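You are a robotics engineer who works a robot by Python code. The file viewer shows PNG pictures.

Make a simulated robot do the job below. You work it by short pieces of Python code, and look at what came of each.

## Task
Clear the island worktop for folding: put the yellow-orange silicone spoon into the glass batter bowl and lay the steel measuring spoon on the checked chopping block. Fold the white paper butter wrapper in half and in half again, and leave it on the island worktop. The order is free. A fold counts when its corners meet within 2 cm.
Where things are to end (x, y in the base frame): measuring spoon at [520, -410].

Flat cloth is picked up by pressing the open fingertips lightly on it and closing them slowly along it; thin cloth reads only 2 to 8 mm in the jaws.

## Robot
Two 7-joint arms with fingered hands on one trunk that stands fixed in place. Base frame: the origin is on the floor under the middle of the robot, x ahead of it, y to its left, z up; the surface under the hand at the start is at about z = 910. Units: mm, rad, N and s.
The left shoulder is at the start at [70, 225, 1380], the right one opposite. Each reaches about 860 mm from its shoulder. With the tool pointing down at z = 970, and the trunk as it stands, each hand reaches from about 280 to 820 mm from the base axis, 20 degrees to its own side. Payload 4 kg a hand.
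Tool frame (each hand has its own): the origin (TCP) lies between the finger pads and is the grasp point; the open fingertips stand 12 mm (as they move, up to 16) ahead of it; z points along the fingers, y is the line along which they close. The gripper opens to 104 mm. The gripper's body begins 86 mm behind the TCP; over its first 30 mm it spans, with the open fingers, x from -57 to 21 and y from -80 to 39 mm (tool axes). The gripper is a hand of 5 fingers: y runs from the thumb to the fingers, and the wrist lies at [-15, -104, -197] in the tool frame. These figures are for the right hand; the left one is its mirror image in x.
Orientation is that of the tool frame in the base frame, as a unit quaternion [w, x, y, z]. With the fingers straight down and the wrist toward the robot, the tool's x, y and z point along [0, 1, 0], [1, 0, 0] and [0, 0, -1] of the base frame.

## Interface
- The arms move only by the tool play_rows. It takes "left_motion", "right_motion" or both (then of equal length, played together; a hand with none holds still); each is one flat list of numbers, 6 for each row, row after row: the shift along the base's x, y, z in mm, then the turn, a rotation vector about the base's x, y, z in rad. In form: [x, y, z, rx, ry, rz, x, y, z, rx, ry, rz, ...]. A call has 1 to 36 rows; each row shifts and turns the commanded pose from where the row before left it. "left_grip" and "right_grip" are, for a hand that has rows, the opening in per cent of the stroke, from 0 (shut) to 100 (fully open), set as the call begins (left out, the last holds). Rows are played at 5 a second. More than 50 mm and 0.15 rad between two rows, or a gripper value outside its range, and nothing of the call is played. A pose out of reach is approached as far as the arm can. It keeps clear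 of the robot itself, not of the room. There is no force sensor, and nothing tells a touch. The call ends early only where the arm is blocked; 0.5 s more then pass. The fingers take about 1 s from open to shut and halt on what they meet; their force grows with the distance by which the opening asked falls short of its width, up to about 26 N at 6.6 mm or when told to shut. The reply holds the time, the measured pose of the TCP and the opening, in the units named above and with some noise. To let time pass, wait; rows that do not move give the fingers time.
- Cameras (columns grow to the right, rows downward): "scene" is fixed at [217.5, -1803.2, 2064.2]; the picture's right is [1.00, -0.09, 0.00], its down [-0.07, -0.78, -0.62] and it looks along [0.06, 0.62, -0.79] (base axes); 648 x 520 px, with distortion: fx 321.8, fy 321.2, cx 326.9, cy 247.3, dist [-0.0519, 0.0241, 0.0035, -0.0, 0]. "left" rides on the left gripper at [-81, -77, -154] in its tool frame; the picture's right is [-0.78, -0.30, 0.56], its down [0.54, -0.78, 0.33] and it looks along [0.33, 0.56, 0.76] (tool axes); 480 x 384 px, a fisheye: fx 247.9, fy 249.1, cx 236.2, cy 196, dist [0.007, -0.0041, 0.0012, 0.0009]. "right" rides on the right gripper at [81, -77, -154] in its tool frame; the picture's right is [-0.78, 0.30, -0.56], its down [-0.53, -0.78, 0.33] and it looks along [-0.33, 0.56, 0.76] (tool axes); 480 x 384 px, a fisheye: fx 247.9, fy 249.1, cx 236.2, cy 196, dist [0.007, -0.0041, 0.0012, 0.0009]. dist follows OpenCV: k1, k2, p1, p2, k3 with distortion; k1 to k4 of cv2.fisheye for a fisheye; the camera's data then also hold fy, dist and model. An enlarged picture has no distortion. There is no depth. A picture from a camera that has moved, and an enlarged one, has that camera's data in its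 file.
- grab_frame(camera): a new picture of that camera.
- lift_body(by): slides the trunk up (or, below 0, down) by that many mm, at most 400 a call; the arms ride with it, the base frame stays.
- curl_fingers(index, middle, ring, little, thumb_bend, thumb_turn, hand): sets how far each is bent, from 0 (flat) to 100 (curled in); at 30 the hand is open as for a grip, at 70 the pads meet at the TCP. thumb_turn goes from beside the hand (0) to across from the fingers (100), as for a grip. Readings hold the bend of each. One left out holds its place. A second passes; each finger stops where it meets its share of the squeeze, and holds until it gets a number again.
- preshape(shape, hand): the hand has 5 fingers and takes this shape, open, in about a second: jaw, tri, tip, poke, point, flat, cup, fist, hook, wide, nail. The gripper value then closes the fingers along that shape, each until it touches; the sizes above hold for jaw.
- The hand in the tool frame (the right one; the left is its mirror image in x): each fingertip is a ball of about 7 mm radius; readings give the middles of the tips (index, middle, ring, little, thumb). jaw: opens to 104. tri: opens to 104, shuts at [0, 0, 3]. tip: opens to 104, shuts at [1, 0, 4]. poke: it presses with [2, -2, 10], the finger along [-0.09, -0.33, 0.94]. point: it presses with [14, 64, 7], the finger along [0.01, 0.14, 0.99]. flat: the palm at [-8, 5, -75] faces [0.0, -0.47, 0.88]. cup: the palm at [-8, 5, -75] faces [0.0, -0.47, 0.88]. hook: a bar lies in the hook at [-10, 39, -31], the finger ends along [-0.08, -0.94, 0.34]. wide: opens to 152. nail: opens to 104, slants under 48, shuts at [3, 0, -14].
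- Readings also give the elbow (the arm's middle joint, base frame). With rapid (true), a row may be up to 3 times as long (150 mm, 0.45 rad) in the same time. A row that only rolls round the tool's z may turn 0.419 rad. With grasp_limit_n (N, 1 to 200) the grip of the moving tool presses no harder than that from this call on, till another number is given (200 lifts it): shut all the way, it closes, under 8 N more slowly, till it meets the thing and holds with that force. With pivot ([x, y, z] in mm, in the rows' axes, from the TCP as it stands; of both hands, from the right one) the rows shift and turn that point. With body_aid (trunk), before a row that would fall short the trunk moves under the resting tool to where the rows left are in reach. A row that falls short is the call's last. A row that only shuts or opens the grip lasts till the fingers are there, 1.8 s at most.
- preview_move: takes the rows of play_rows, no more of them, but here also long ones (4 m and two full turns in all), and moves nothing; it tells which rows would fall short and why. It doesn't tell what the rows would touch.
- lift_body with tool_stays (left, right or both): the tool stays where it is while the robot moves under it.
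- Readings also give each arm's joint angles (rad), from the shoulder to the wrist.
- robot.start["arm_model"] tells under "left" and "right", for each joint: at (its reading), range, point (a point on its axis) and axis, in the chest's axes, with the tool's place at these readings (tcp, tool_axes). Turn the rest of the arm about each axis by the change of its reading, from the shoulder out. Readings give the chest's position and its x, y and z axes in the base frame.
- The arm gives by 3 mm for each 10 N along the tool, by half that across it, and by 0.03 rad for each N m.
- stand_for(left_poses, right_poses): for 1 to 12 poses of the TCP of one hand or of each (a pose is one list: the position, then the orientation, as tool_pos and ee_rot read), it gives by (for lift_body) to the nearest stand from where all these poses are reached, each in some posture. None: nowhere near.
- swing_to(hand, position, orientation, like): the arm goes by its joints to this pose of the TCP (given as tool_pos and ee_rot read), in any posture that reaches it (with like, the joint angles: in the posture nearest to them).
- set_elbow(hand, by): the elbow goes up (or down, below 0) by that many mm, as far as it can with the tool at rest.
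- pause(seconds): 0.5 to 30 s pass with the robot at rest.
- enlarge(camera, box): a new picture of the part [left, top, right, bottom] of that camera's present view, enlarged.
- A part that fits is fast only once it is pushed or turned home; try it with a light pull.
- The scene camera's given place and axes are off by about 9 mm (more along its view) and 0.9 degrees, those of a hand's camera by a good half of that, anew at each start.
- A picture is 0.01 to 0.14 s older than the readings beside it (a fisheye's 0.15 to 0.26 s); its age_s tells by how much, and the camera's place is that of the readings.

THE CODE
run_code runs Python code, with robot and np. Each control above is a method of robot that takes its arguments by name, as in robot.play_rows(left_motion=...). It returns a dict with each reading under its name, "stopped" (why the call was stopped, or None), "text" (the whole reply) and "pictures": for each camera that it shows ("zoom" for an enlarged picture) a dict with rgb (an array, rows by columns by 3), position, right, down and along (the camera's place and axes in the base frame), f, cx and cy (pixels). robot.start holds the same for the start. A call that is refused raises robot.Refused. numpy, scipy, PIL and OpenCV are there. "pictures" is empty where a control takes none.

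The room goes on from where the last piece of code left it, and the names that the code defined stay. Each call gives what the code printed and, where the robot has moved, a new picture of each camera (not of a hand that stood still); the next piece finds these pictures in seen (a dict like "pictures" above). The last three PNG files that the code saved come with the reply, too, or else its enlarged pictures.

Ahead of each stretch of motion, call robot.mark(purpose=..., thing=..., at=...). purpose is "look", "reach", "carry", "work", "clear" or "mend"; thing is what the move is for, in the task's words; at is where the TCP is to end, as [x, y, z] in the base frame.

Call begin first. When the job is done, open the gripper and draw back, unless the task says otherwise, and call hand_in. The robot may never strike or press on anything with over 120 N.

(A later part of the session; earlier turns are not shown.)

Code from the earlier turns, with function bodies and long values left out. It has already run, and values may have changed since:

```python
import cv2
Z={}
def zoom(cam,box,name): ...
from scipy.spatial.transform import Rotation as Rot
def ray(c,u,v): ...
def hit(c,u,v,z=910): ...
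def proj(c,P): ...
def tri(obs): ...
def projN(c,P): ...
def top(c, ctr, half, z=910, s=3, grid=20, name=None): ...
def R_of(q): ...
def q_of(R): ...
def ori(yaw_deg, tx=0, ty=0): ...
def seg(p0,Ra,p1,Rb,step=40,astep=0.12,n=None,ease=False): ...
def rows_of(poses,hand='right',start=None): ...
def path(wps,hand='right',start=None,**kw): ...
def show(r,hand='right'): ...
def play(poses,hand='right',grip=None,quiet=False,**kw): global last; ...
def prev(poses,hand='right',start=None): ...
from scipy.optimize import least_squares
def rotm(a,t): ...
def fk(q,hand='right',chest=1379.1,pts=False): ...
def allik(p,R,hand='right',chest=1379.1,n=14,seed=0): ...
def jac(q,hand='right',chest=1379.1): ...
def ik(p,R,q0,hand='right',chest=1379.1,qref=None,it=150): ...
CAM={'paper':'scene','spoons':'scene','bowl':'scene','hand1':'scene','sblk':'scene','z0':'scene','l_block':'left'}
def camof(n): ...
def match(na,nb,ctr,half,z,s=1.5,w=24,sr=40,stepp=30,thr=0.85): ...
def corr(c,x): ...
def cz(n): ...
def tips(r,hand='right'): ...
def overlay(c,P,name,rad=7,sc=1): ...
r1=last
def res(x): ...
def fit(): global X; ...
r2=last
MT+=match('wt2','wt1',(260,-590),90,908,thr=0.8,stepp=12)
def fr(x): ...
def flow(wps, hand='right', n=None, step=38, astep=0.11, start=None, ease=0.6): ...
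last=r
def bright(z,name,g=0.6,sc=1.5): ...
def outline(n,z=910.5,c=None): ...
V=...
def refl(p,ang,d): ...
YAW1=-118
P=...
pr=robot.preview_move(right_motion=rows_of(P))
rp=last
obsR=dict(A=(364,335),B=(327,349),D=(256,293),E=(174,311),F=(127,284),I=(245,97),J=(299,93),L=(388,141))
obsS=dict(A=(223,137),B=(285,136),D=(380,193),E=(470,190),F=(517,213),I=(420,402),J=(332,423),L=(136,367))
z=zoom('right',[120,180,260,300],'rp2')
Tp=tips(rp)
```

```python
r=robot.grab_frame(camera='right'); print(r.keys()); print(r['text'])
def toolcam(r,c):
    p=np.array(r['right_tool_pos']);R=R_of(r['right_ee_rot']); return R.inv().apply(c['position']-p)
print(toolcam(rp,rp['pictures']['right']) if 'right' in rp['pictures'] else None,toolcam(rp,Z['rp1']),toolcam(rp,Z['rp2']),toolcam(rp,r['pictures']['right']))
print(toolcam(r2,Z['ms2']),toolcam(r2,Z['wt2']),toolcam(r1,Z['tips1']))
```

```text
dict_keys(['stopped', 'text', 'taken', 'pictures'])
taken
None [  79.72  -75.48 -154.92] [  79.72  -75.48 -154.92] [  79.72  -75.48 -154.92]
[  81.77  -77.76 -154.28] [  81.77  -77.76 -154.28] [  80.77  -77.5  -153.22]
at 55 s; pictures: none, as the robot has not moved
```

```python
st=robot.start; cs=st['pictures']['right']
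OFFp=toolcam(st,cs); OFFR=R_of(st['right_ee_rot']).inv()*Rot.from_matrix(np.array([cs['right'],cs['down'],cs['along']]).T); print(OFFp)
def toolof(c):
    R=Rot.from_matrix(np.array([c['right'],c['down'],c['along']]).T)*OFFR.inv()
    return c['position']-R.apply(OFFp),R
def tipsc(c,r): 
    p,R=toolof(c); return p+R.apply(r['right_fingertips'])
print(toolof(Z['rp2'])[0],rp['right_tool_pos'],toolof(Z['ms2'])[0],r2['right_tool_pos'],toolof(Z['tips1'])[0],r1['right_tool_pos'])
T1=tipsc(Z['tips1'],r1);T2=tipsc(Z['ms2'],r2);Tp=tipsc(Z['rp2'],rp)
KP=[('tips1',T1[0],np.array([488,185])/2),('tips1',T1[1],np.array([552,233])/2),('tips1',T1[2],np.array([626,268])/2),('tips1',T1[4],np.array([272,845])/2),
    ('stips1',T1[4],np.array([137,455])/1.5),('stips1',T1[2],np.array([629,491])/1.5),
    ('ms2',T2[0],np.array([403,200])/1.5),('ms2',T2[1],np.array([481,246])/1.5),
    ('rp2',Tp[0],np.array([565,182])/1.5),('rp2',Tp[1],np.array([637,232])/1.5),('rp2',Tp[4],np.array([506,462])/1.5),
    ('sp2',Tp[4],np.array([577,418])/1.5),('sp2',Tp[0],np.array([498,605])/1.5)]
MT2=match('rp1','paper',(115,-775),150,910,s=2,thr=0.8,stepp=16,sr=30)+match('rp2','paper',(95,-810),90,910,s=2,thr=0.8,stepp=16,sr=30)
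MT=MT+MT2
ZT_PRIOR=[909.8,0.5]
fit()
for k in obsR: print(k,tri([(cz('rp1'),*obsR[k]),(cz('paper'),*obsS[k])]),hit(cz('rp1'),*obsR[k],910.5)[:2],hit(cz('paper'),*obsS[k],910.5)[:2])
```

```text
[  80.88  -76.68 -154.42]
[  90.3  -815.88  983.76] [92.2, -815.6, 983.1] [ 342.05 -603.9   945.06] [343.0, -604.9, 945.2] [ 344.5  -596.96 1048.74] [345.5, -596.6, 1049.9]
rp1 paper 123 [-2.39 -7.35]
rp2 paper 34 [-2.04 -8.12]
[[ 4.09 -4.    8.98  0.16 -0.36  0.02]
 [ 7.97  3.11 -1.6   0.11 -0.37 -0.02]
 [-1.99  3.16 -1.2  -0.03  0.09  0.23]] [967.14 909.11] rms 1.4407877283564283 1.355276565056716 [-0.75  0.17 -1.37  0.17 -0.86  0.16  0.7  -0.55 -0.88 -0.73 -0.76 -0.72
 -1.   -1.84 -0.93  0.03 -1.72 -0.64 -1.53  0.   -0.63  0.77  0.84 -1.41
  1.35 -0.04]
A (array([  69.85, -681.66,  909.18]), array([0.3, 0.3])) [  70.27 -682.02] [  70.24 -683.24]
B (array([  99.78, -682.73,  908.67]), array([1.1, 1.1])) [  99.46 -682.84] [ 100.86 -685.44]
D (array([ 146.86, -726.82,  908.98]), array([0.1, 0.1])) [ 147.25 -727.19] [ 146.86 -728.19]
E (array([ 190.58, -728.48,  908.51]), array([0.1, 0.1])) [ 190.52 -728.93] [ 190.7  -730.32]
F (array([ 213.2 , -747.44,  910.44]), array([0.4, 0.4])) [ 213.61 -747.39] [ 212.8  -747.59]
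I (array([ 162.41, -861.01,  910.38]), array([0.2, 0.2])) [ 162.65 -860.97] [ 162.19 -861.07]
J (array([ 120.88, -869.14,  910.03]), array([0.6, 0.6])) [ 120.45 -868.91] [ 121.46 -869.72]
L (array([  30.92, -827.68,  910.25]), array([0.2, 0.2])) [  31.35 -827.7 ] [  30.77 -827.72]
at 55 s; pictures: none, as the robot has not moved
```

```python
OL=outline('paper')
V={k:hit(cz('paper'),*p,910)[:2] for k,p in dict(A=(223,137),B=(285,136),C=(358,160),D=(380,193),E=(470,190),F=(517,213),I=(420,402),J=(332,423),K=(235,385),L=(136,367),M=(157,330),N=(122,284)).items()}
print(V)
o1=ori(YAW1); U=-o1.apply([0,1,0]); Vv=o1.apply([1,0,0]); print(U,Vv)
mid=np.r_[(V['N']+V['I'])/2,0]
rel=(OL-mid); sel=(np.abs(rel@Vv)<10)&(rel@U<0); print('edge u',(rel@U)[sel].round())
G1=mid+U*((rel@U)[sel].max()+6+20.5); G1[2]=923.3; print(G1)
r=play(flow([(G1+[0,0,15],o1),(G1,o1)],n=7),grip=26)
zoom('right',[120,160,300,340],'rp3'); print(toolof(Z['rp3'])[0])
zoom('scene',[258,205,318,253],'sp3');CAM['sp3']='scene'
```

```text
{'A': array([  70.18, -682.75]), 'B': array([ 100.81, -684.96]), 'C': array([ 136.56, -704.65]), 'D': array([ 146.83, -727.72]), 'E': array([ 190.68, -729.86]), 'F': array([ 212.79, -747.14]), 'I': array([ 162.17, -860.67]), 'J': array([ 121.42, -869.32]), 'K': array([  76.82, -842.5 ]), 'L': array([  30.69, -827.3 ]), 'M': array([  40.02, -805.5 ]), 'N': array([  22.81, -775.08])}
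[ 0.47  0.88 -0.  ] [ 0.88 -0.47  0.  ]
edge u [-30. -30. -30. -30. -29. -30. -29. -29. -29. -29. -29. -30. -29. -29.
 -30. -30. -30. -30. -30.]
[  91.28 -820.15  923.3 ]
t 56.9 stopped None pos [  90.7 -821.7  923.5] err [-0.58 -1.55  0.2 ] rot err(deg) [-0.03 -0.11  0.23] w 27.1
 bend [59.0, 60.0, 95.0, 96.0, 60.0, 100.0] joints [-0.354, 0.661, 1.059, 1.126, 0.068, -1.206, 1.077] elbow [-8.2, -439.3, 1139.2] chest [-0.8, 0.2, 1379.1]
 tips [[88.4, -844.5, 919.7], [74.2, -835.2, 920.0], [71.9, -803.1, 978.3], [61.5, -797.8, 985.8], [100.5, -803.0, 919.9]]
rp3 (480, 480, 3) 548.9 316.6 87.5
[  90.1  -819.95  922.24]
sp3 (520, 648, 3) 3459.7 743.3 458.3
at 57 s; pictures: scene, right, rp3.png, sp3.png
```

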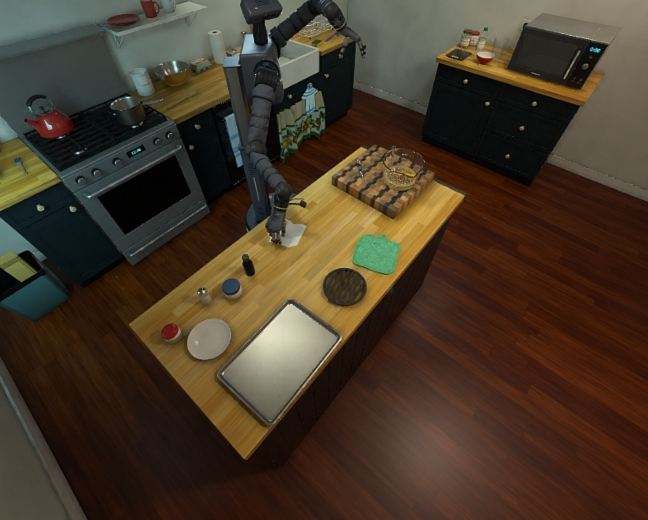

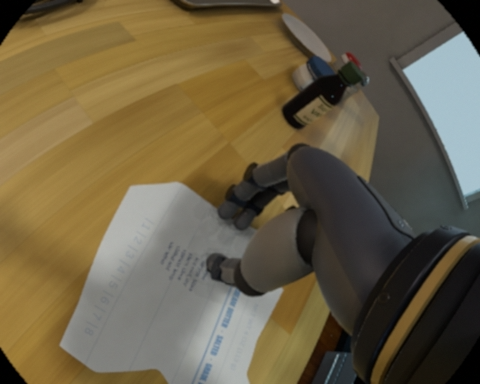

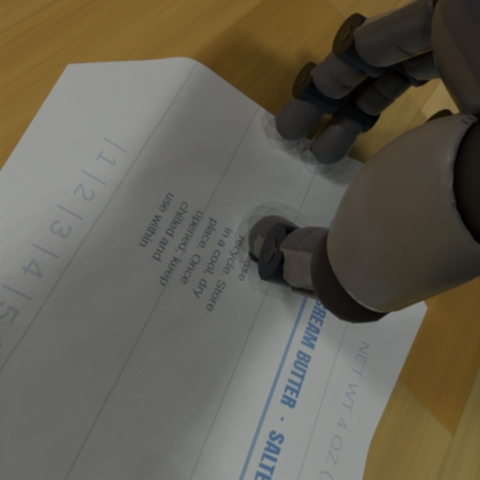

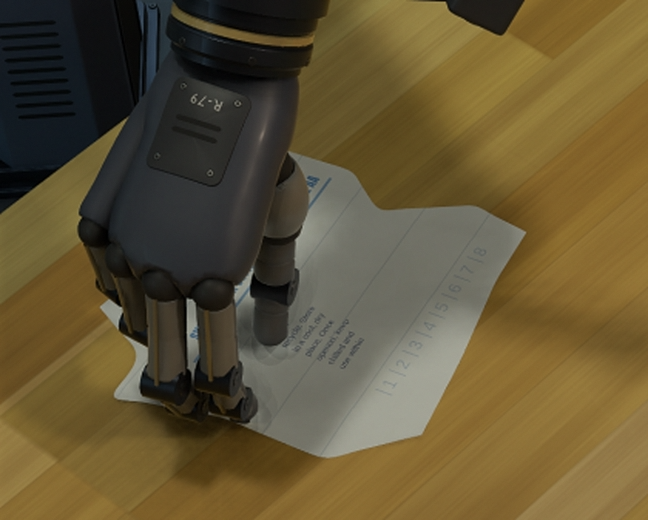

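```python
robot.mark(purpose='work',thing='white paper butter wrapper',at=[float(x) for x in G1.round()])
G1b=G1+U*1.5; G1b[2]=921.5
r=play([(G1b,o1)]*2)
r=play([(G1b,o1)]*2,grip=17,grasp_limit_n=200)
zoom('right',[120,160,300,340],'rp4'); print(toolof(Z['rp4'])[0])
zoom('scene',[258,205,318,253],'sp4');CAM['sp4']='scene'
```

```text
t 57.5 stopped None pos [  91.9 -818.9  922.6] err [-0.09 -0.07  1.1 ] rot err(deg) [-0.06 -0.22  0.23] w 26.9
 bend [59.0, 60.0, 95.0, 96.0, 60.0, 100.0] joints [-0.354, 0.658, 1.059, 1.129, 0.066, -1.204, 1.079] elbow [-8.2, -439.3, 1139.2] chest [-0.9, 0.7, 1379.2]
 tips [[89.6, -841.7, 918.8], [75.4, -832.4, 919.0], [73.0, -800.3, 977.3], [62.5, -794.9, 984.9], [101.7, -800.2, 919.0]]
t 58.5 stopped None pos [  91.4 -819.3  920.7] err [-0.59 -0.47 -0.8 ] rot err(deg) [-0.06 -0.22  0.23] w 13.9
 bend [66.0, 66.0, 96.0, 97.0, 66.0, 100.0] joints [-0.354, 0.656, 1.058, 1.129, 0.066, -1.204, 1.08] elbow [-5.9, -441.5, 1138.3] chest [-0.8, 0.8, 1379.2]
 tips [[92.5, -835.0, 918.8], [76.5, -827.5, 918.0], [72.8, -801.8, 977.4], [63.1, -794.9, 983.5], [97.2, -810.7, 919.2]]
rp4 (480, 480, 3) 548.9 316.6 87.5
[  90.66 -819.15  923.42]
sp4 (520, 648, 3) 3459.7 743.3 458.3
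at 59 s; pictures: scene, right, rp4.png, sp4.png
```

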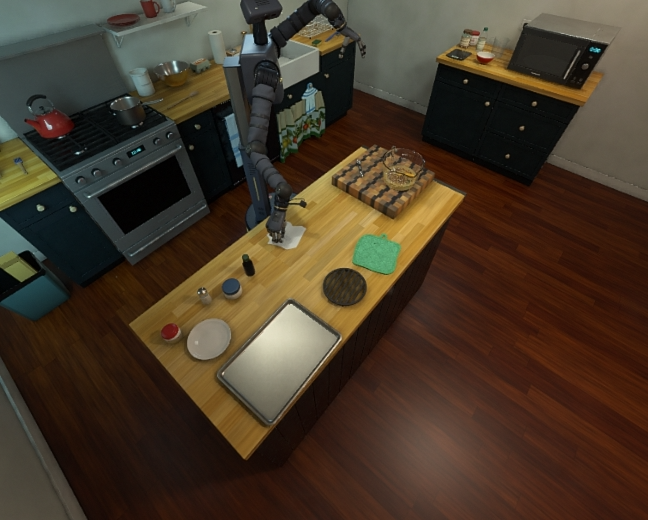

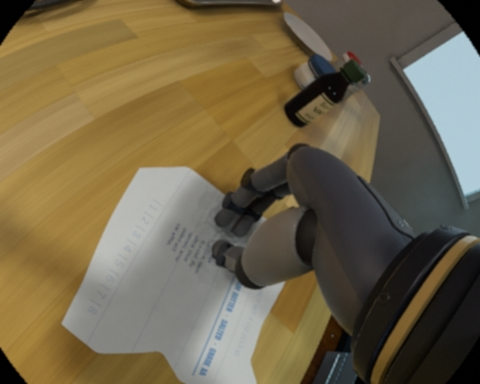

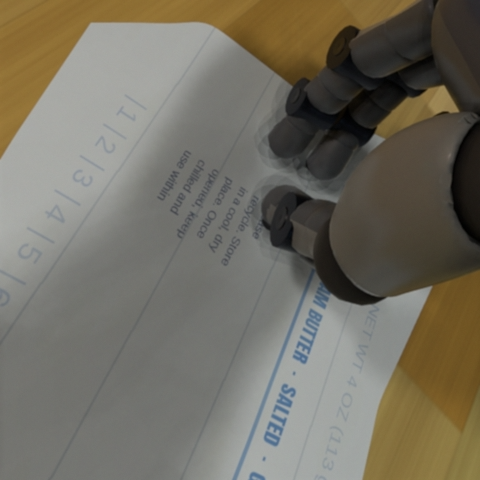

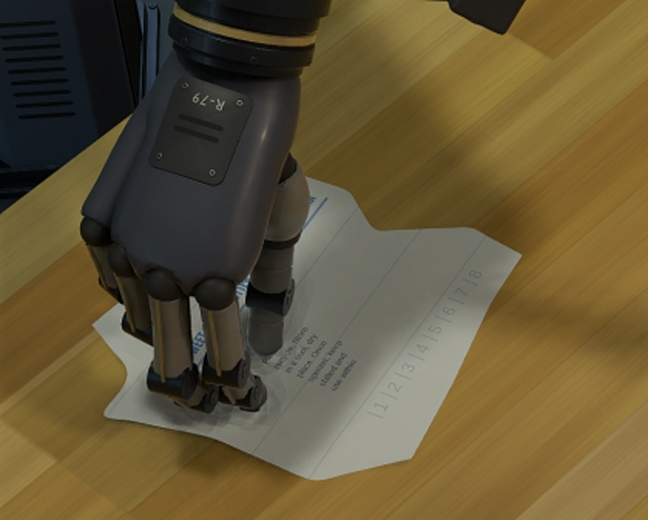

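```python
def rigid(P,Q):
    P=np.array(P);Q=np.array(Q);a=P.mean(0);b=Q.mean(0);H=(P-a).T@(Q-b);t=np.arctan2(H[0,1]-H[1,0],H[0,0]+H[1,1]);R=np.array([[np.cos(t),-np.sin(t)],[np.sin(t),np.cos(t)]])
    return R,b-R@a,np.degrees(t),np.linalg.norm(P@R.T+b-R@a-Q,axis=1)
now={k:hit(cz('sp4'),*p,910)[:2] for k,p in dict(F=(522,255),I=(413,458),J=(315,480),L=(104,415),N=(92,325),D=(374,230),E=(472,226)).items()}
Rr,tt,ang,er=rigid([V[k] for k in now],list(now.values()));print(ang,er)
V1={k:Rr@v+tt for k,v in V.items()};OL1=OL[:,:2]@Rr.T+tt;print(V1)
M_=cv2.moments(OL1.astype('f4'));ctr=np.array([M_['m10'],M_['m01']])/M_['m00'];print('centroid',ctr)
s=least_squares(lambda x:np.concatenate([refl(V1[a],*x)-V1[b] for a,b in (('N','A'),('I','F'))]),[1.05,0]); print(np.degrees(s.x[0]),s.x[1],s.fun)
for a in (60,61,62,63):
  for d in (8,10,12): print(a,d,[np.linalg.norm(refl(V1[p],np.radians(a),d)-V1[q]).round() for p,q in (('N','A'),('I','F'))])
z=zoom('scene',[262,222,294,248],'sp5');bright(z,'t1',0.6,1.3)
z=zoom('right',[200,185,280,275],'rp5');bright(z,'t2',0.6,1.5)
```

```text
-1.1091271127084263 [1.16 0.71 0.28 0.45 0.4  0.59 0.75]
{'A': array([  68.82, -693.2 ]), 'B': array([  99.4, -696. ]), 'C': array([ 134.76, -716.38]), 'D': array([ 144.59, -739.65]), 'E': array([ 188.39, -742.63]), 'F': array([ 210.16, -760.34]), 'I': array([ 157.35, -872.87]), 'J': array([ 116.44, -880.72]), 'K': array([  72.37, -853.05]), 'L': array([  26.54, -836.96]), 'M': array([  36.29, -815.34]), 'N': array([  19.68, -784.6 ])}
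centroid [ 112.   -791.05]
61.79658791571122 12.664375652576048 [-1.3  -2.19  7.06 -0.9 ]
60 8 [np.float64(7.0), np.float64(16.0)]
60 10 [np.float64(4.0), np.float64(13.0)]
60 12 [np.float64(3.0), np.float64(11.0)]
61 8 [np.float64(10.0), np.float64(12.0)]
61 10 [np.float64(6.0), np.float64(10.0)]
61 12 [np.float64(2.0), np.float64(8.0)]
62 8 [np.float64(12.0), np.float64(9.0)]
62 10 [np.float64(8.0), np.float64(7.0)]
62 12 [np.float64(4.0), np.float64(6.0)]
63 8 [np.float64(16.0), np.float64(5.0)]
63 10 [np.float64(12.0), np.float64(4.0)]
63 12 [np.float64(8.0), np.float64(6.0)]
sp5 (520, 648, 3) 4795.6 1054.0 444.5
rp5 (480, 480, 3) 1275.5 218.9 56.9
at 59 s; pictures: t1.png, rp5.png, t2.png
```

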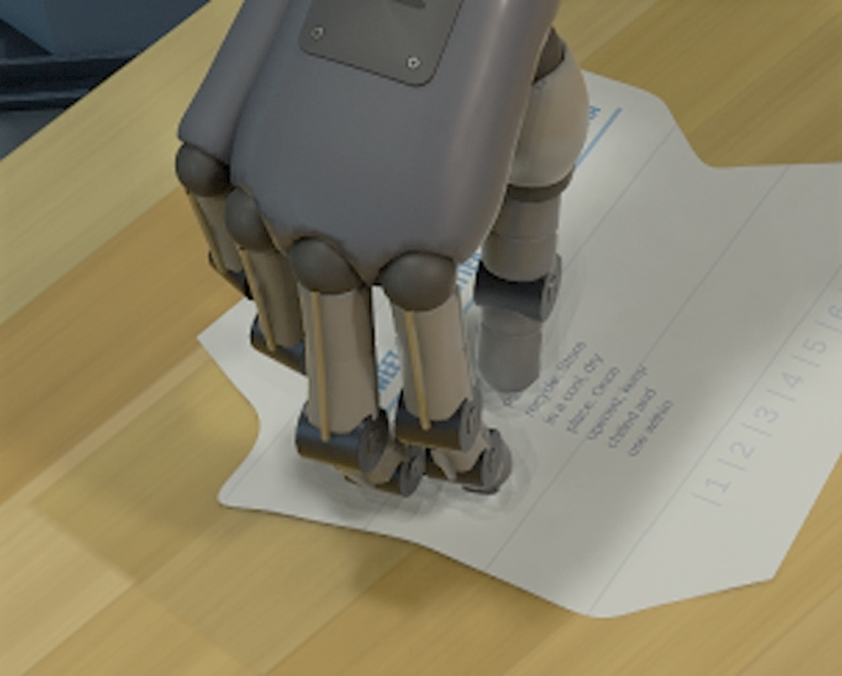

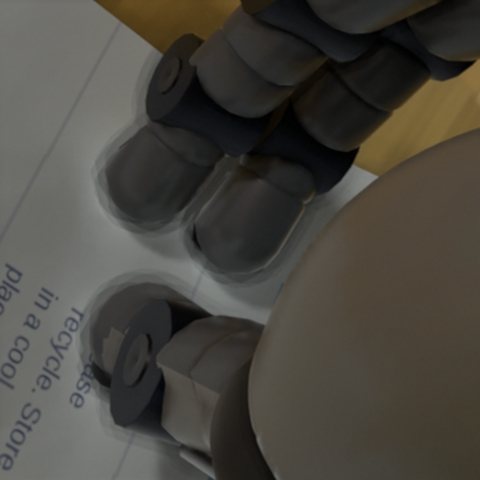

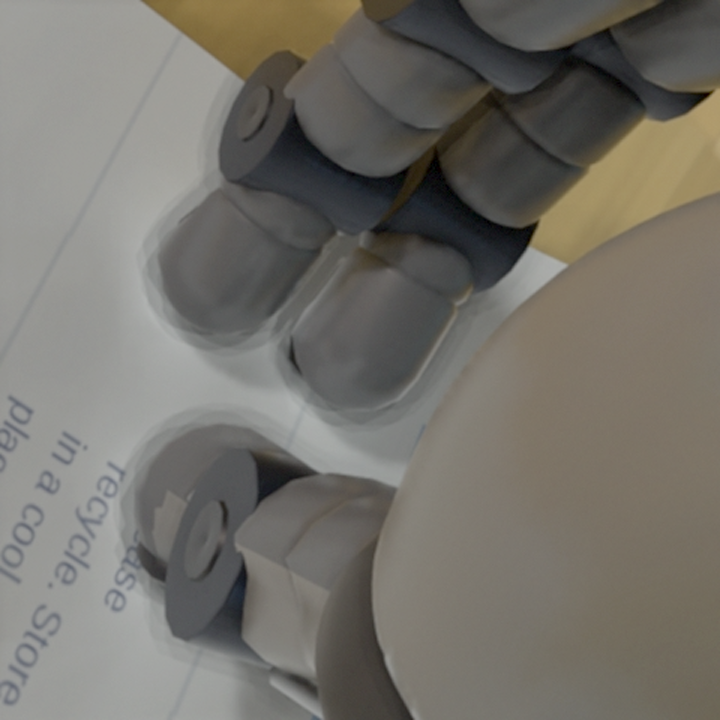

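```python
G2=np.r_[ctr,0]+U*11-Vv*5; G2[2]=921.3; print(G2)
robot.mark(purpose='reach',thing='white paper butter wrapper',at=[float(x) for x in G2.round()])
r=play([(G1b+[0,0,9],o1)],quiet=True)
r=play([(G1b*.6+G2*.4+[0,0,13],o1),(G1b*.15+G2*.85+[0,0,13],o1),(G2+[0,0,10],o1),(G2+[0,0,6],o1),(G2+[0,0,2],o1),(G2,o1)],grip=68)
print(r['right_fingertips'])
zoom('right',[120,140,300,340],'rp6'); print(toolof(Z['rp6'])[0])
zoom('scene',[258,205,318,253],'sp6');CAM['sp6']='scene'
```

```text
[ 112.75 -778.99  921.3 ]
t 60.9 stopped None pos [ 112.  -779.8  921.9] err [-0.75 -0.81  0.6 ] rot err(deg) [-0.17 -0.19  0.23] w 71.2
 bend [43.0, 43.0, 95.0, 96.0, 42.0, 99.0] joints [-0.37, 0.565, 1.018, 1.321, 0.028, -1.307, 1.147] elbow [-17.7, -416.7, 1123.9] chest [0.7, -0.5, 1378.3]
 tips [[100.4, -821.2, 917.9], [85.3, -814.0, 918.1], [93.6, -761.9, 976.8], [83.6, -756.2, 984.0], [132.9, -742.0, 919.7]]
[[9.0, 42.0, 4.1], [-7.7, 42.7, 3.8], [-24.4, -7.2, -55.0], [-35.9, -7.6, -62.3], [0.9, -43.2, 2.2]]
rp6 (480, 480, 3) 500.4 309.9 123.5
[ 111.08 -779.91  922.24]
sp6 (520, 648, 3) 3459.7 743.3 458.3
at 61 s; pictures: scene, right, rp6.png, sp6.png
```

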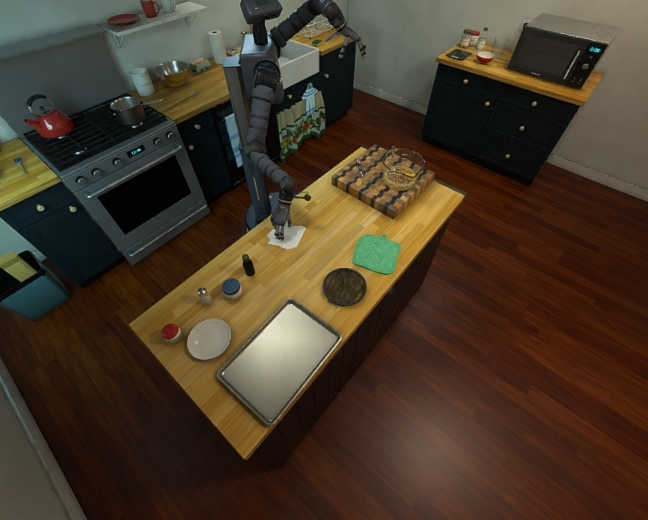

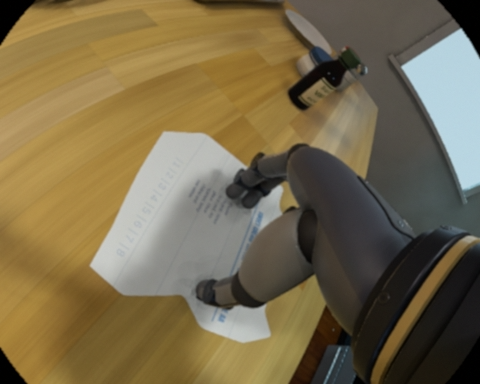

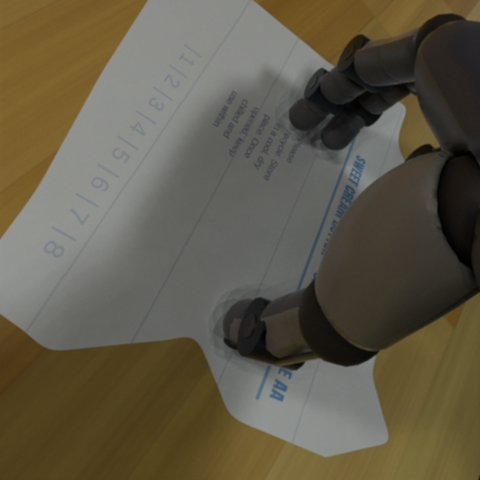

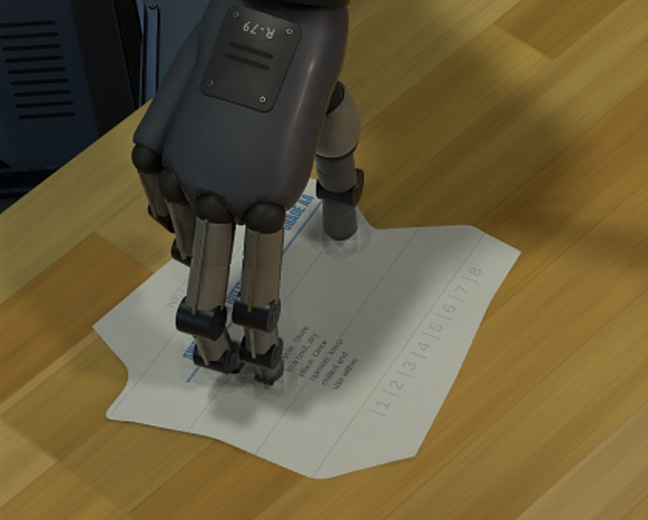

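```python
robot.mark(purpose='work',thing='white paper butter wrapper',at=[float(x) for x in G2.round()])
G2b=G2.copy();G2b[2]=920.0
r=play([(G2b,o1)])
r=play([(G2b,o1)],grip=62,quiet=True)
r=play([(G2b,o1)],grip=56)
zoom('right',[120,140,300,340],'rp7'); print(toolof(Z['rp7'])[0])
zoom('scene',[258,205,318,253],'sp7');CAM['sp7']='scene'
```

```text
t 61.5 stopped None pos [ 112.  -779.9  921.6] err [-0.75 -0.91  1.6 ] rot err(deg) [-0.39 -0.14  0.23] w 71.2
 bend [43.0, 43.0, 95.0, 96.0, 42.0, 99.0] joints [-0.368, 0.565, 1.016, 1.319, 0.024, -1.306, 1.15] elbow [-14.4, -413.0, 1125.1] chest [0.7, -0.1, 1378.3]
 tips [[100.4, -821.3, 917.8], [83.9, -813.9, 919.5], [93.6, -761.8, 976.4], [83.6, -756.0, 983.7], [132.9, -742.1, 919.2]]
t 64.1 stopped None pos [ 111.9 -779.   922.1] err [-0.85 -0.01  2.1 ] rot err(deg) [-0.06 -0.22  0.34] w 60.4
 bend [45.0, 45.0, 95.0, 96.0, 49.0, 100.0] joints [-0.37, 0.564, 1.018, 1.321, 0.028, -1.307, 1.147] elbow [-16.9, -417.1, 1122.8] chest [0.9, -0.1, 1378.3]
 tips [[100.8, -817.1, 917.6], [85.2, -810.4, 919.1], [92.2, -761.3, 977.7], [83.0, -755.9, 983.7], [128.3, -748.0, 918.7]]
rp7 (480, 480, 3) 500.4 309.9 123.5
[ 111.23 -779.94  922.71]
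sp7 (520, 648, 3) 3459.7 743.3 458.3
at 65 s; pictures: scene, right, rp7.png, sp7.png
```

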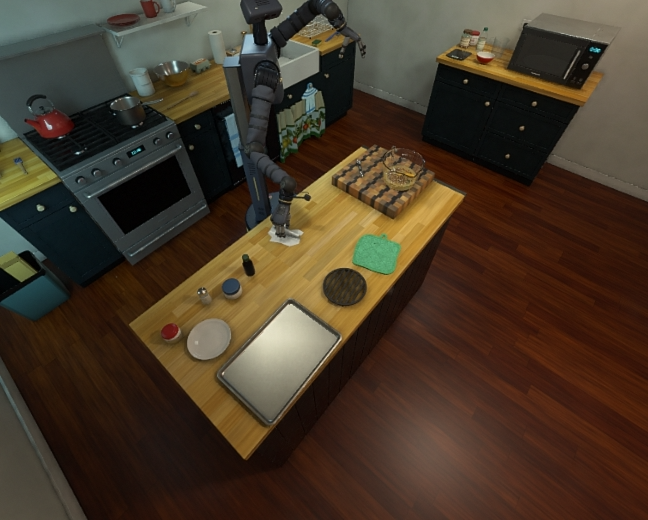

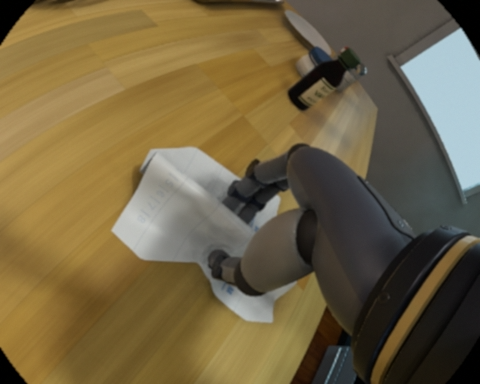

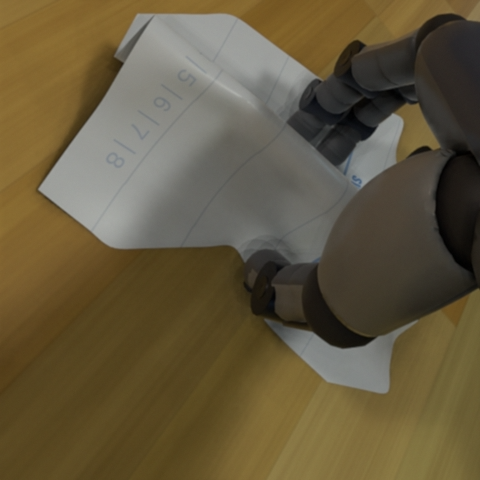

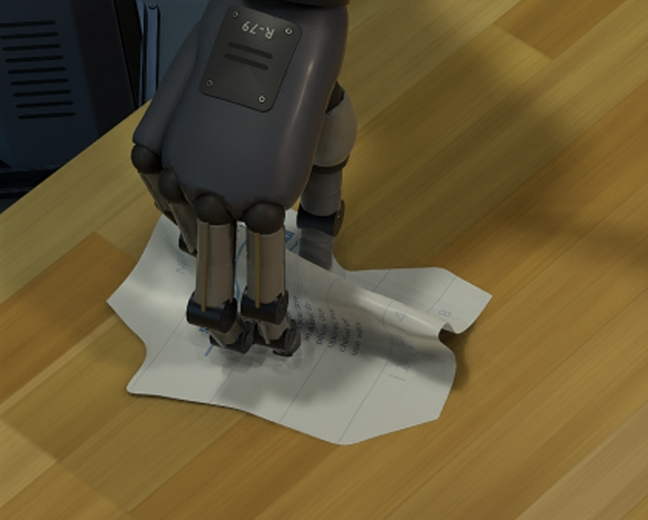

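```python
r=robot.pause(seconds=0.5); last=r; show(r); print(r['right_fingertips'])
zoom('right',[100,130,310,340],'rp8'); print(toolof(Z['rp8'])[0])
zoom('scene',[258,205,318,253],'sp8');CAM['sp8']='scene'
```

```text
t 65.6 stopped None pos [ 111.3 -780.1  921.7] err [-1.45 -1.11  1.7 ] rot err(deg) [-0.42 -0.25  0.23] w 34.8
 bend [56.0, 57.0, 97.0, 98.0, 58.0, 100.0] joints [-0.37, 0.564, 1.018, 1.323, 0.024, -1.304, 1.148] elbow [-16.9, -417.1, 1122.8] chest [0.6, -0.4, 1378.3]
 tips [[106.3, -805.3, 917.6], [91.7, -797.8, 918.8], [92.0, -762.1, 978.8], [81.2, -754.9, 985.4], [121.0, -761.5, 919.3]]
[[7.3, 24.6, 4.3], [-9.1, 24.8, 2.9], [-25.0, -6.7, -57.3], [-37.9, -8.0, -64.0], [-0.1, -21.0, 2.3]]
rp8 (480, 480, 3) 457.4 321.0 140.1
[ 111.38 -779.77  922.69]
sp8 (520, 648, 3) 3459.7 743.3 458.3
at 66 s; pictures: scene, rp8.png, sp8.png
```

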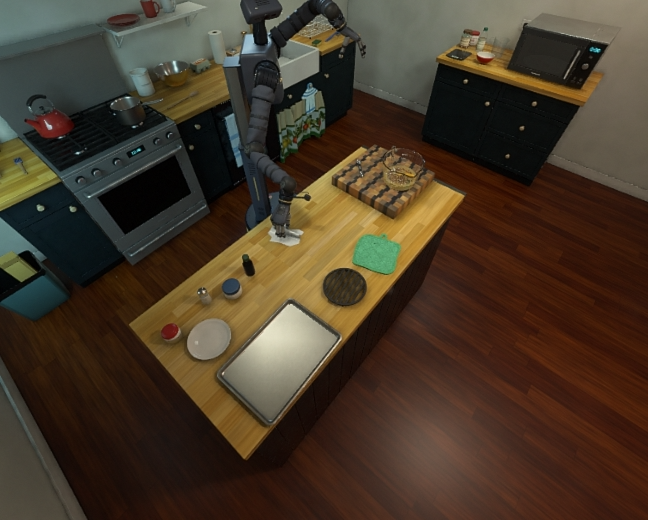

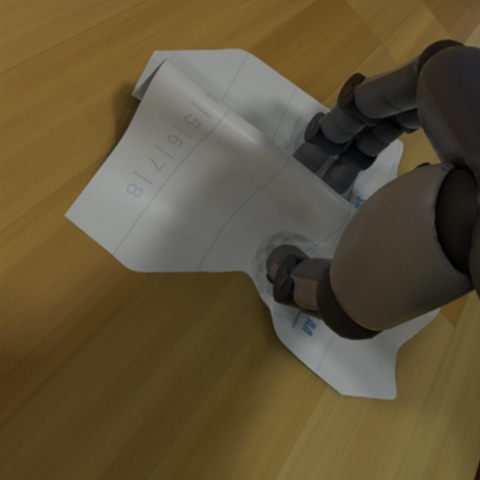

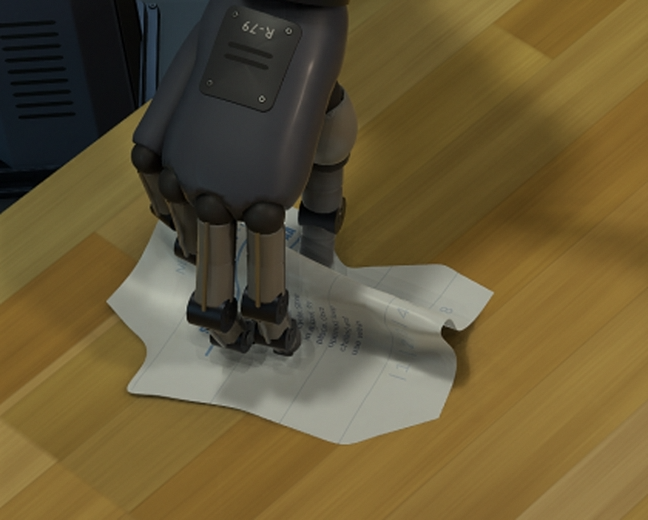

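```python
G2c=G2.copy();G2c[2]=920.8
r=play([(G2c,o1)]*2,grip=18,quiet=True)
r=play([(G2c,o1)]*4,grip=0)
print(r['right_fingertips'])
zoom('right',[100,130,310,340],'rp9'); print(toolof(Z['rp9'])[0])
zoom('scene',[262,208,312,248],'sp9');CAM['sp9']='scene'
```

```text
t 68.6 stopped None pos [ 112.  -778.8  921.4] err [-0.75  0.19  0.6 ] rot err(deg) [ 0.06 -0.25  0.34] w 5.5
 bend [69.0, 70.0, 100.0, 100.0, 73.0, 100.0] joints [-0.368, 0.564, 1.018, 1.323, 0.026, -1.309, 1.148] elbow [-17.5, -418.1, 1123.1] chest [0.7, -0.4, 1378.3]
 tips [[115.2, -791.2, 918.2], [99.5, -782.0, 919.1], [90.7, -763.6, 986.3], [81.2, -756.2, 991.3], [112.7, -780.4, 921.8]]
[[8.6, 9.5, 3.2], [-9.6, 8.7, 2.2], [-25.7, -3.8, -65.0], [-37.5, -5.9, -70.0], [1.4, 1.1, -0.4]]
rp9 (480, 480, 3) 457.4 321.0 140.1
[ 112.95 -778.56  921.61]
sp9 (520, 648, 3) 4150.0 839.7 510.7
at 70 s; pictures: scene, right, rp9.png, sp9.png
```

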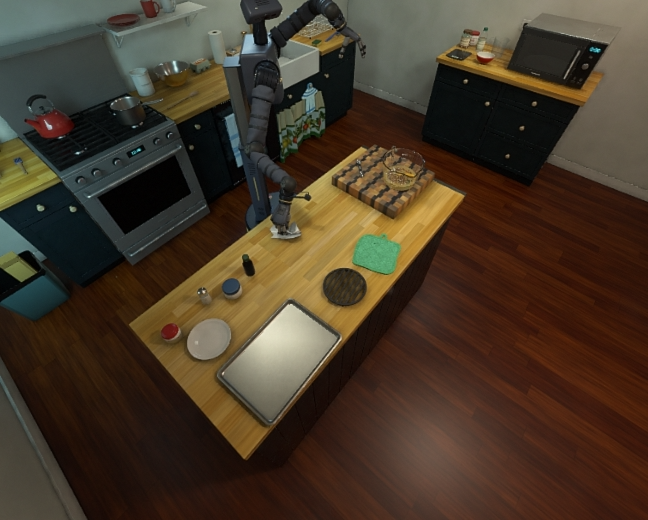

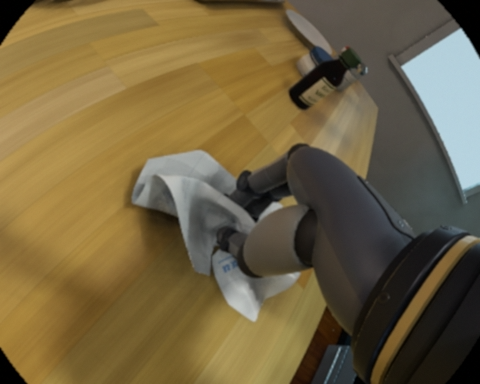

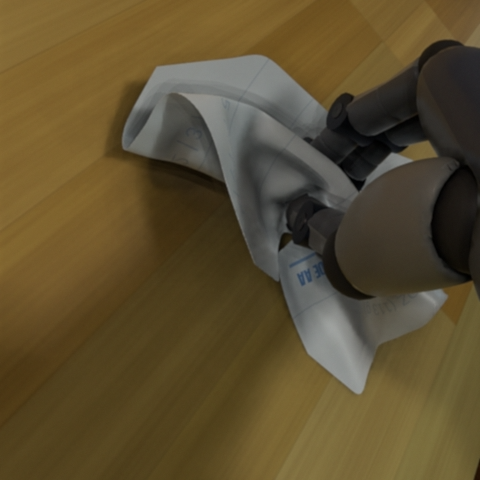

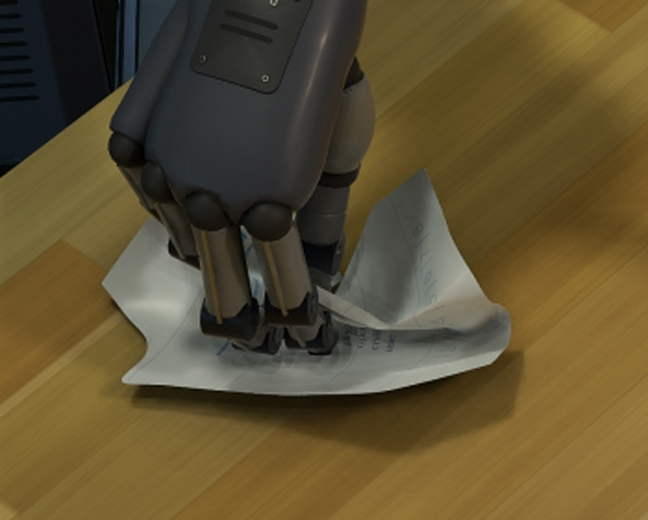

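```python
z=zoom('right',[120,135,270,285],'rp10');bright(z,'t1',0.7,1.7)
z=zoom('scene',[268,214,304,243],'sp10');CAM['sp10']='scene';bright(z,'t2',0.7,1.4)
print('F',tri([(cz('rp9'),279,280),(cz('sp9'),426,169)]),tri([(cz('rp9'),167,95),(cz('sp9'),426,169)]),'I',tri([(cz('rp9'),157,67),(cz('sp9'),494,362)]))
```

```text
rp10 (480, 480, 3) 711.6 377.6 192.0
sp10 (520, 648, 3) 4795.6 934.7 541.4
F (array([ 155.11, -753.74,  964.05]), array([5., 5.])) (array([ 174.69, -788.45,  991.62]), array([14., 14.])) I (array([ 178.33, -827.35,  936.2 ]), array([1., 1.]))
at 70 s; pictures: t1.png, sp10.png, t2.png
```

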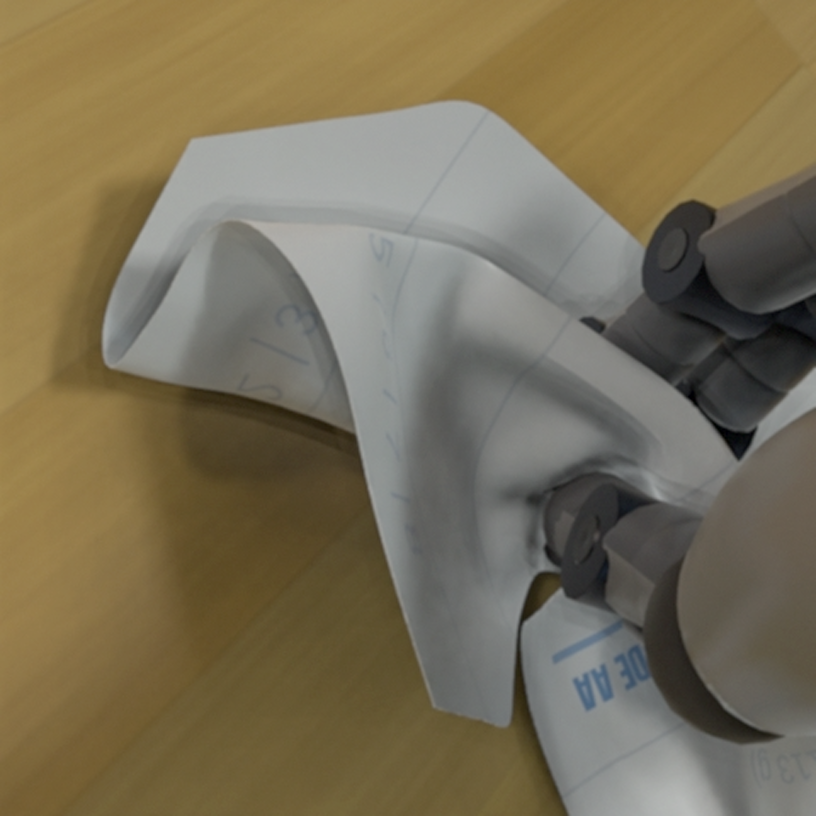

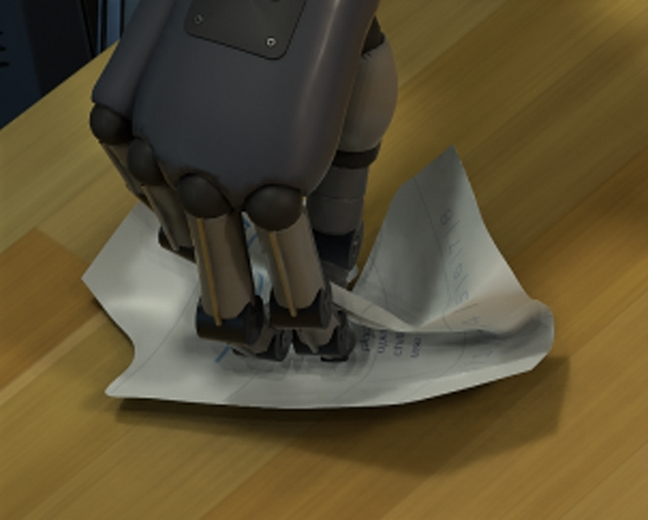

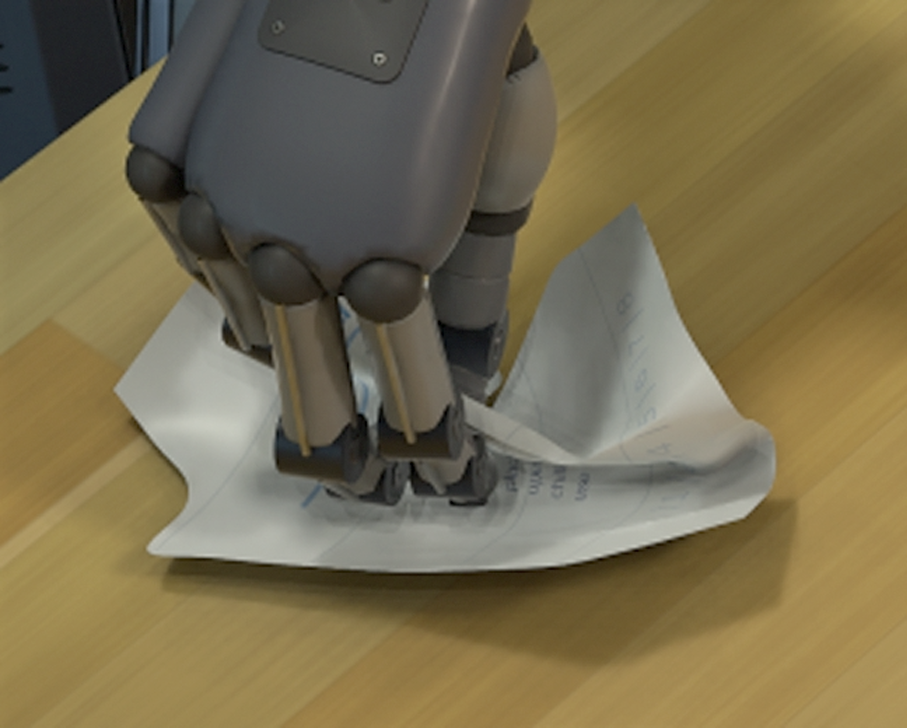

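```python
r=play([(G2c,o1)]*3,grip=10,grasp_limit_n=200)
print(r['right_fingertips'])
z=zoom('right',[100,130,310,340],'rp11'); bright(z,'t1',0.7,1.5)
z=zoom('scene',[262,208,312,248],'sp11');CAM['sp11']='scene';bright(z,'t2',0.7,1.3)
```

```text
t 71.8 stopped None pos [ 112.8 -778.9  923.4] err [0.05 0.09 2.6 ] rot err(deg) [ 0.06 -0.25  0.34] w 13.2
 bend [66.0, 65.0, 95.0, 96.0, 64.0, 100.0] joints [-0.37, 0.564, 1.019, 1.325, 0.028, -1.311, 1.147] elbow [-18.2, -418.9, 1120.7] chest [0.7, -0.3, 1378.2]
 tips [[114.8, -793.9, 920.0], [98.6, -787.0, 919.3], [93.2, -761.1, 978.2], [84.2, -755.0, 985.2], [120.9, -764.3, 921.4]]
[[8.7, 12.4, 3.4], [-8.8, 13.8, 4.0], [-25.4, -6.8, -54.9], [-36.2, -8.1, -61.9], [0.4, -16.7, 2.0]]
rp11 (480, 480, 3) 457.4 321.0 140.1
sp11 (520, 648, 3) 4150.0 839.7 510.7
at 73 s; pictures: scene, right, t1.png, sp11.png, t2.png
```

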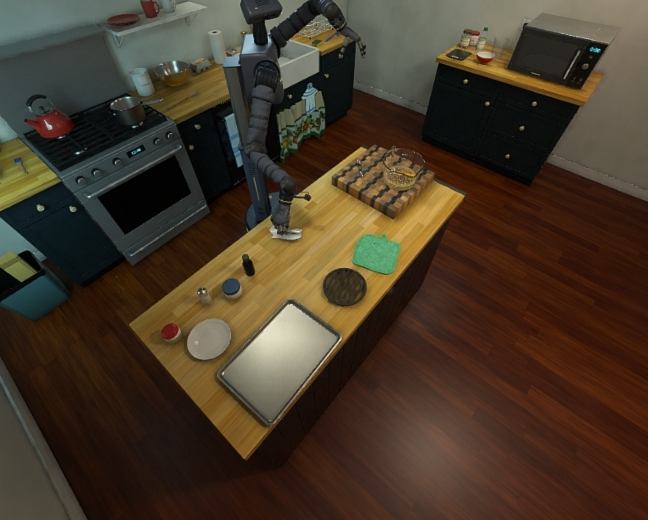

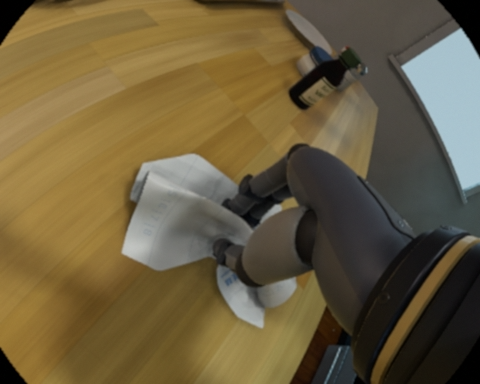

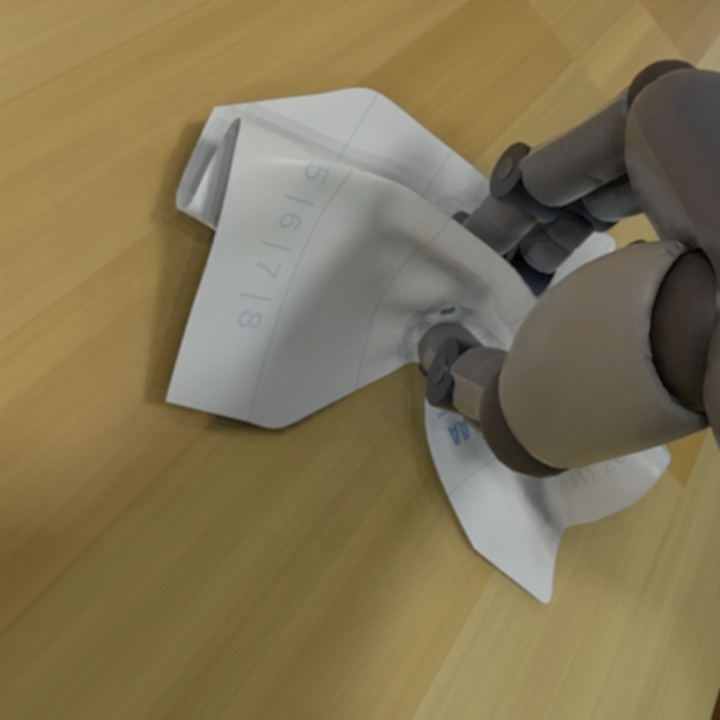

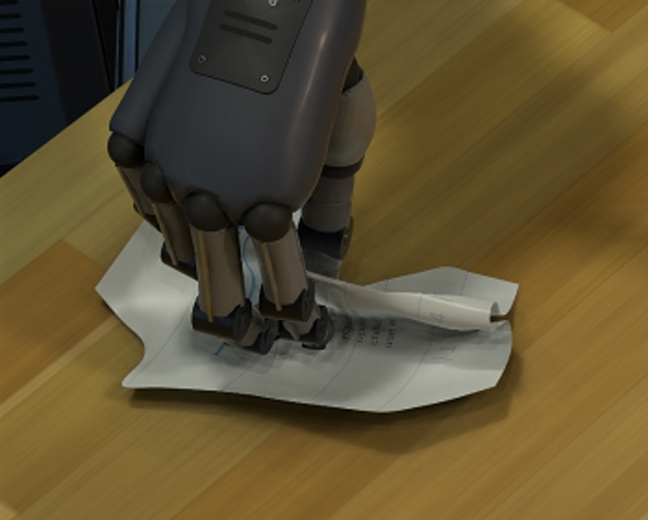

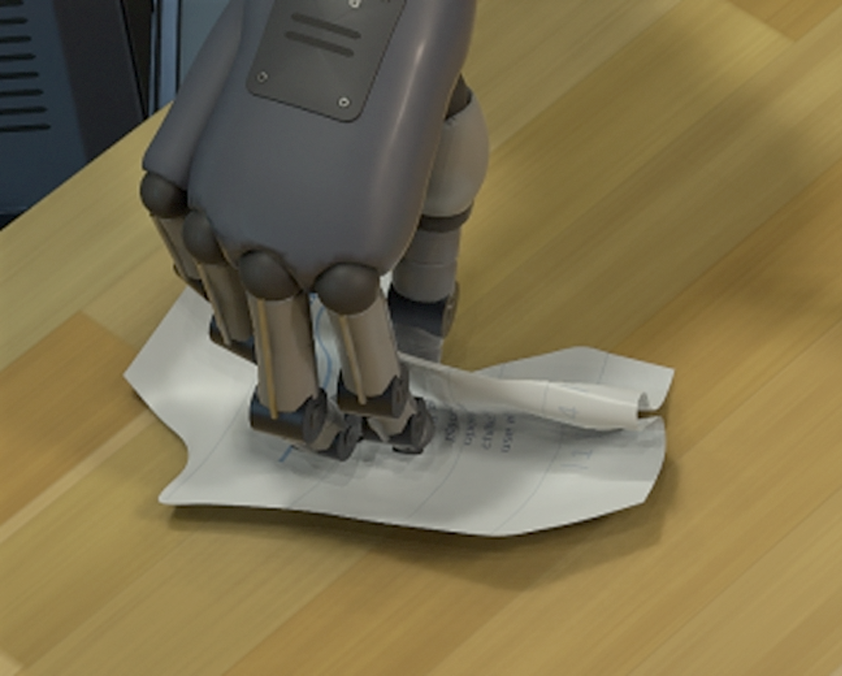

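```python
G2d=G2.copy();G2d[2]=924.5
r=play([(G2d,o1)]*6,grip=0,grasp_limit_n=3)
print(r['right_fingertips'])
z=zoom('right',[100,130,310,340],'rp12'); bright(z,'t1',0.7,1.5)
z=zoom('scene',[262,208,312,248],'sp12');CAM['sp12']='scene';bright(z,'t2',0.7,1.3)
```

```text
t 74.9 stopped None pos [ 112.3 -779.1  924. ] err [-0.45 -0.11 -0.5 ] rot err(deg) [ 0.06 -0.25  0.34] w 0.0
 bend [70.0, 70.0, 98.0, 100.0, 71.0, 100.0] joints [-0.372, 0.564, 1.023, 1.333, 0.03, -1.318, 1.145] elbow [-19.4, -415.2, 1126.3] chest [-1.5, -0.3, 1379.8]
 tips [[117.8, -787.7, 919.9], [101.7, -780.6, 921.0], [93.3, -761.4, 984.2], [81.9, -756.1, 990.2], [115.2, -773.4, 920.9]]
[[8.9, 5.1, 4.1], [-8.7, 6.2, 3.0], [-24.8, -7.0, -60.3], [-37.4, -6.4, -66.3], [-0.1, -6.4, 3.1]]
rp12 (480, 480, 3) 457.4 321.0 140.1
sp12 (520, 648, 3) 4150.0 839.7 510.7
at 75 s; pictures: scene, right, t1.png, sp12.png, t2.png
```

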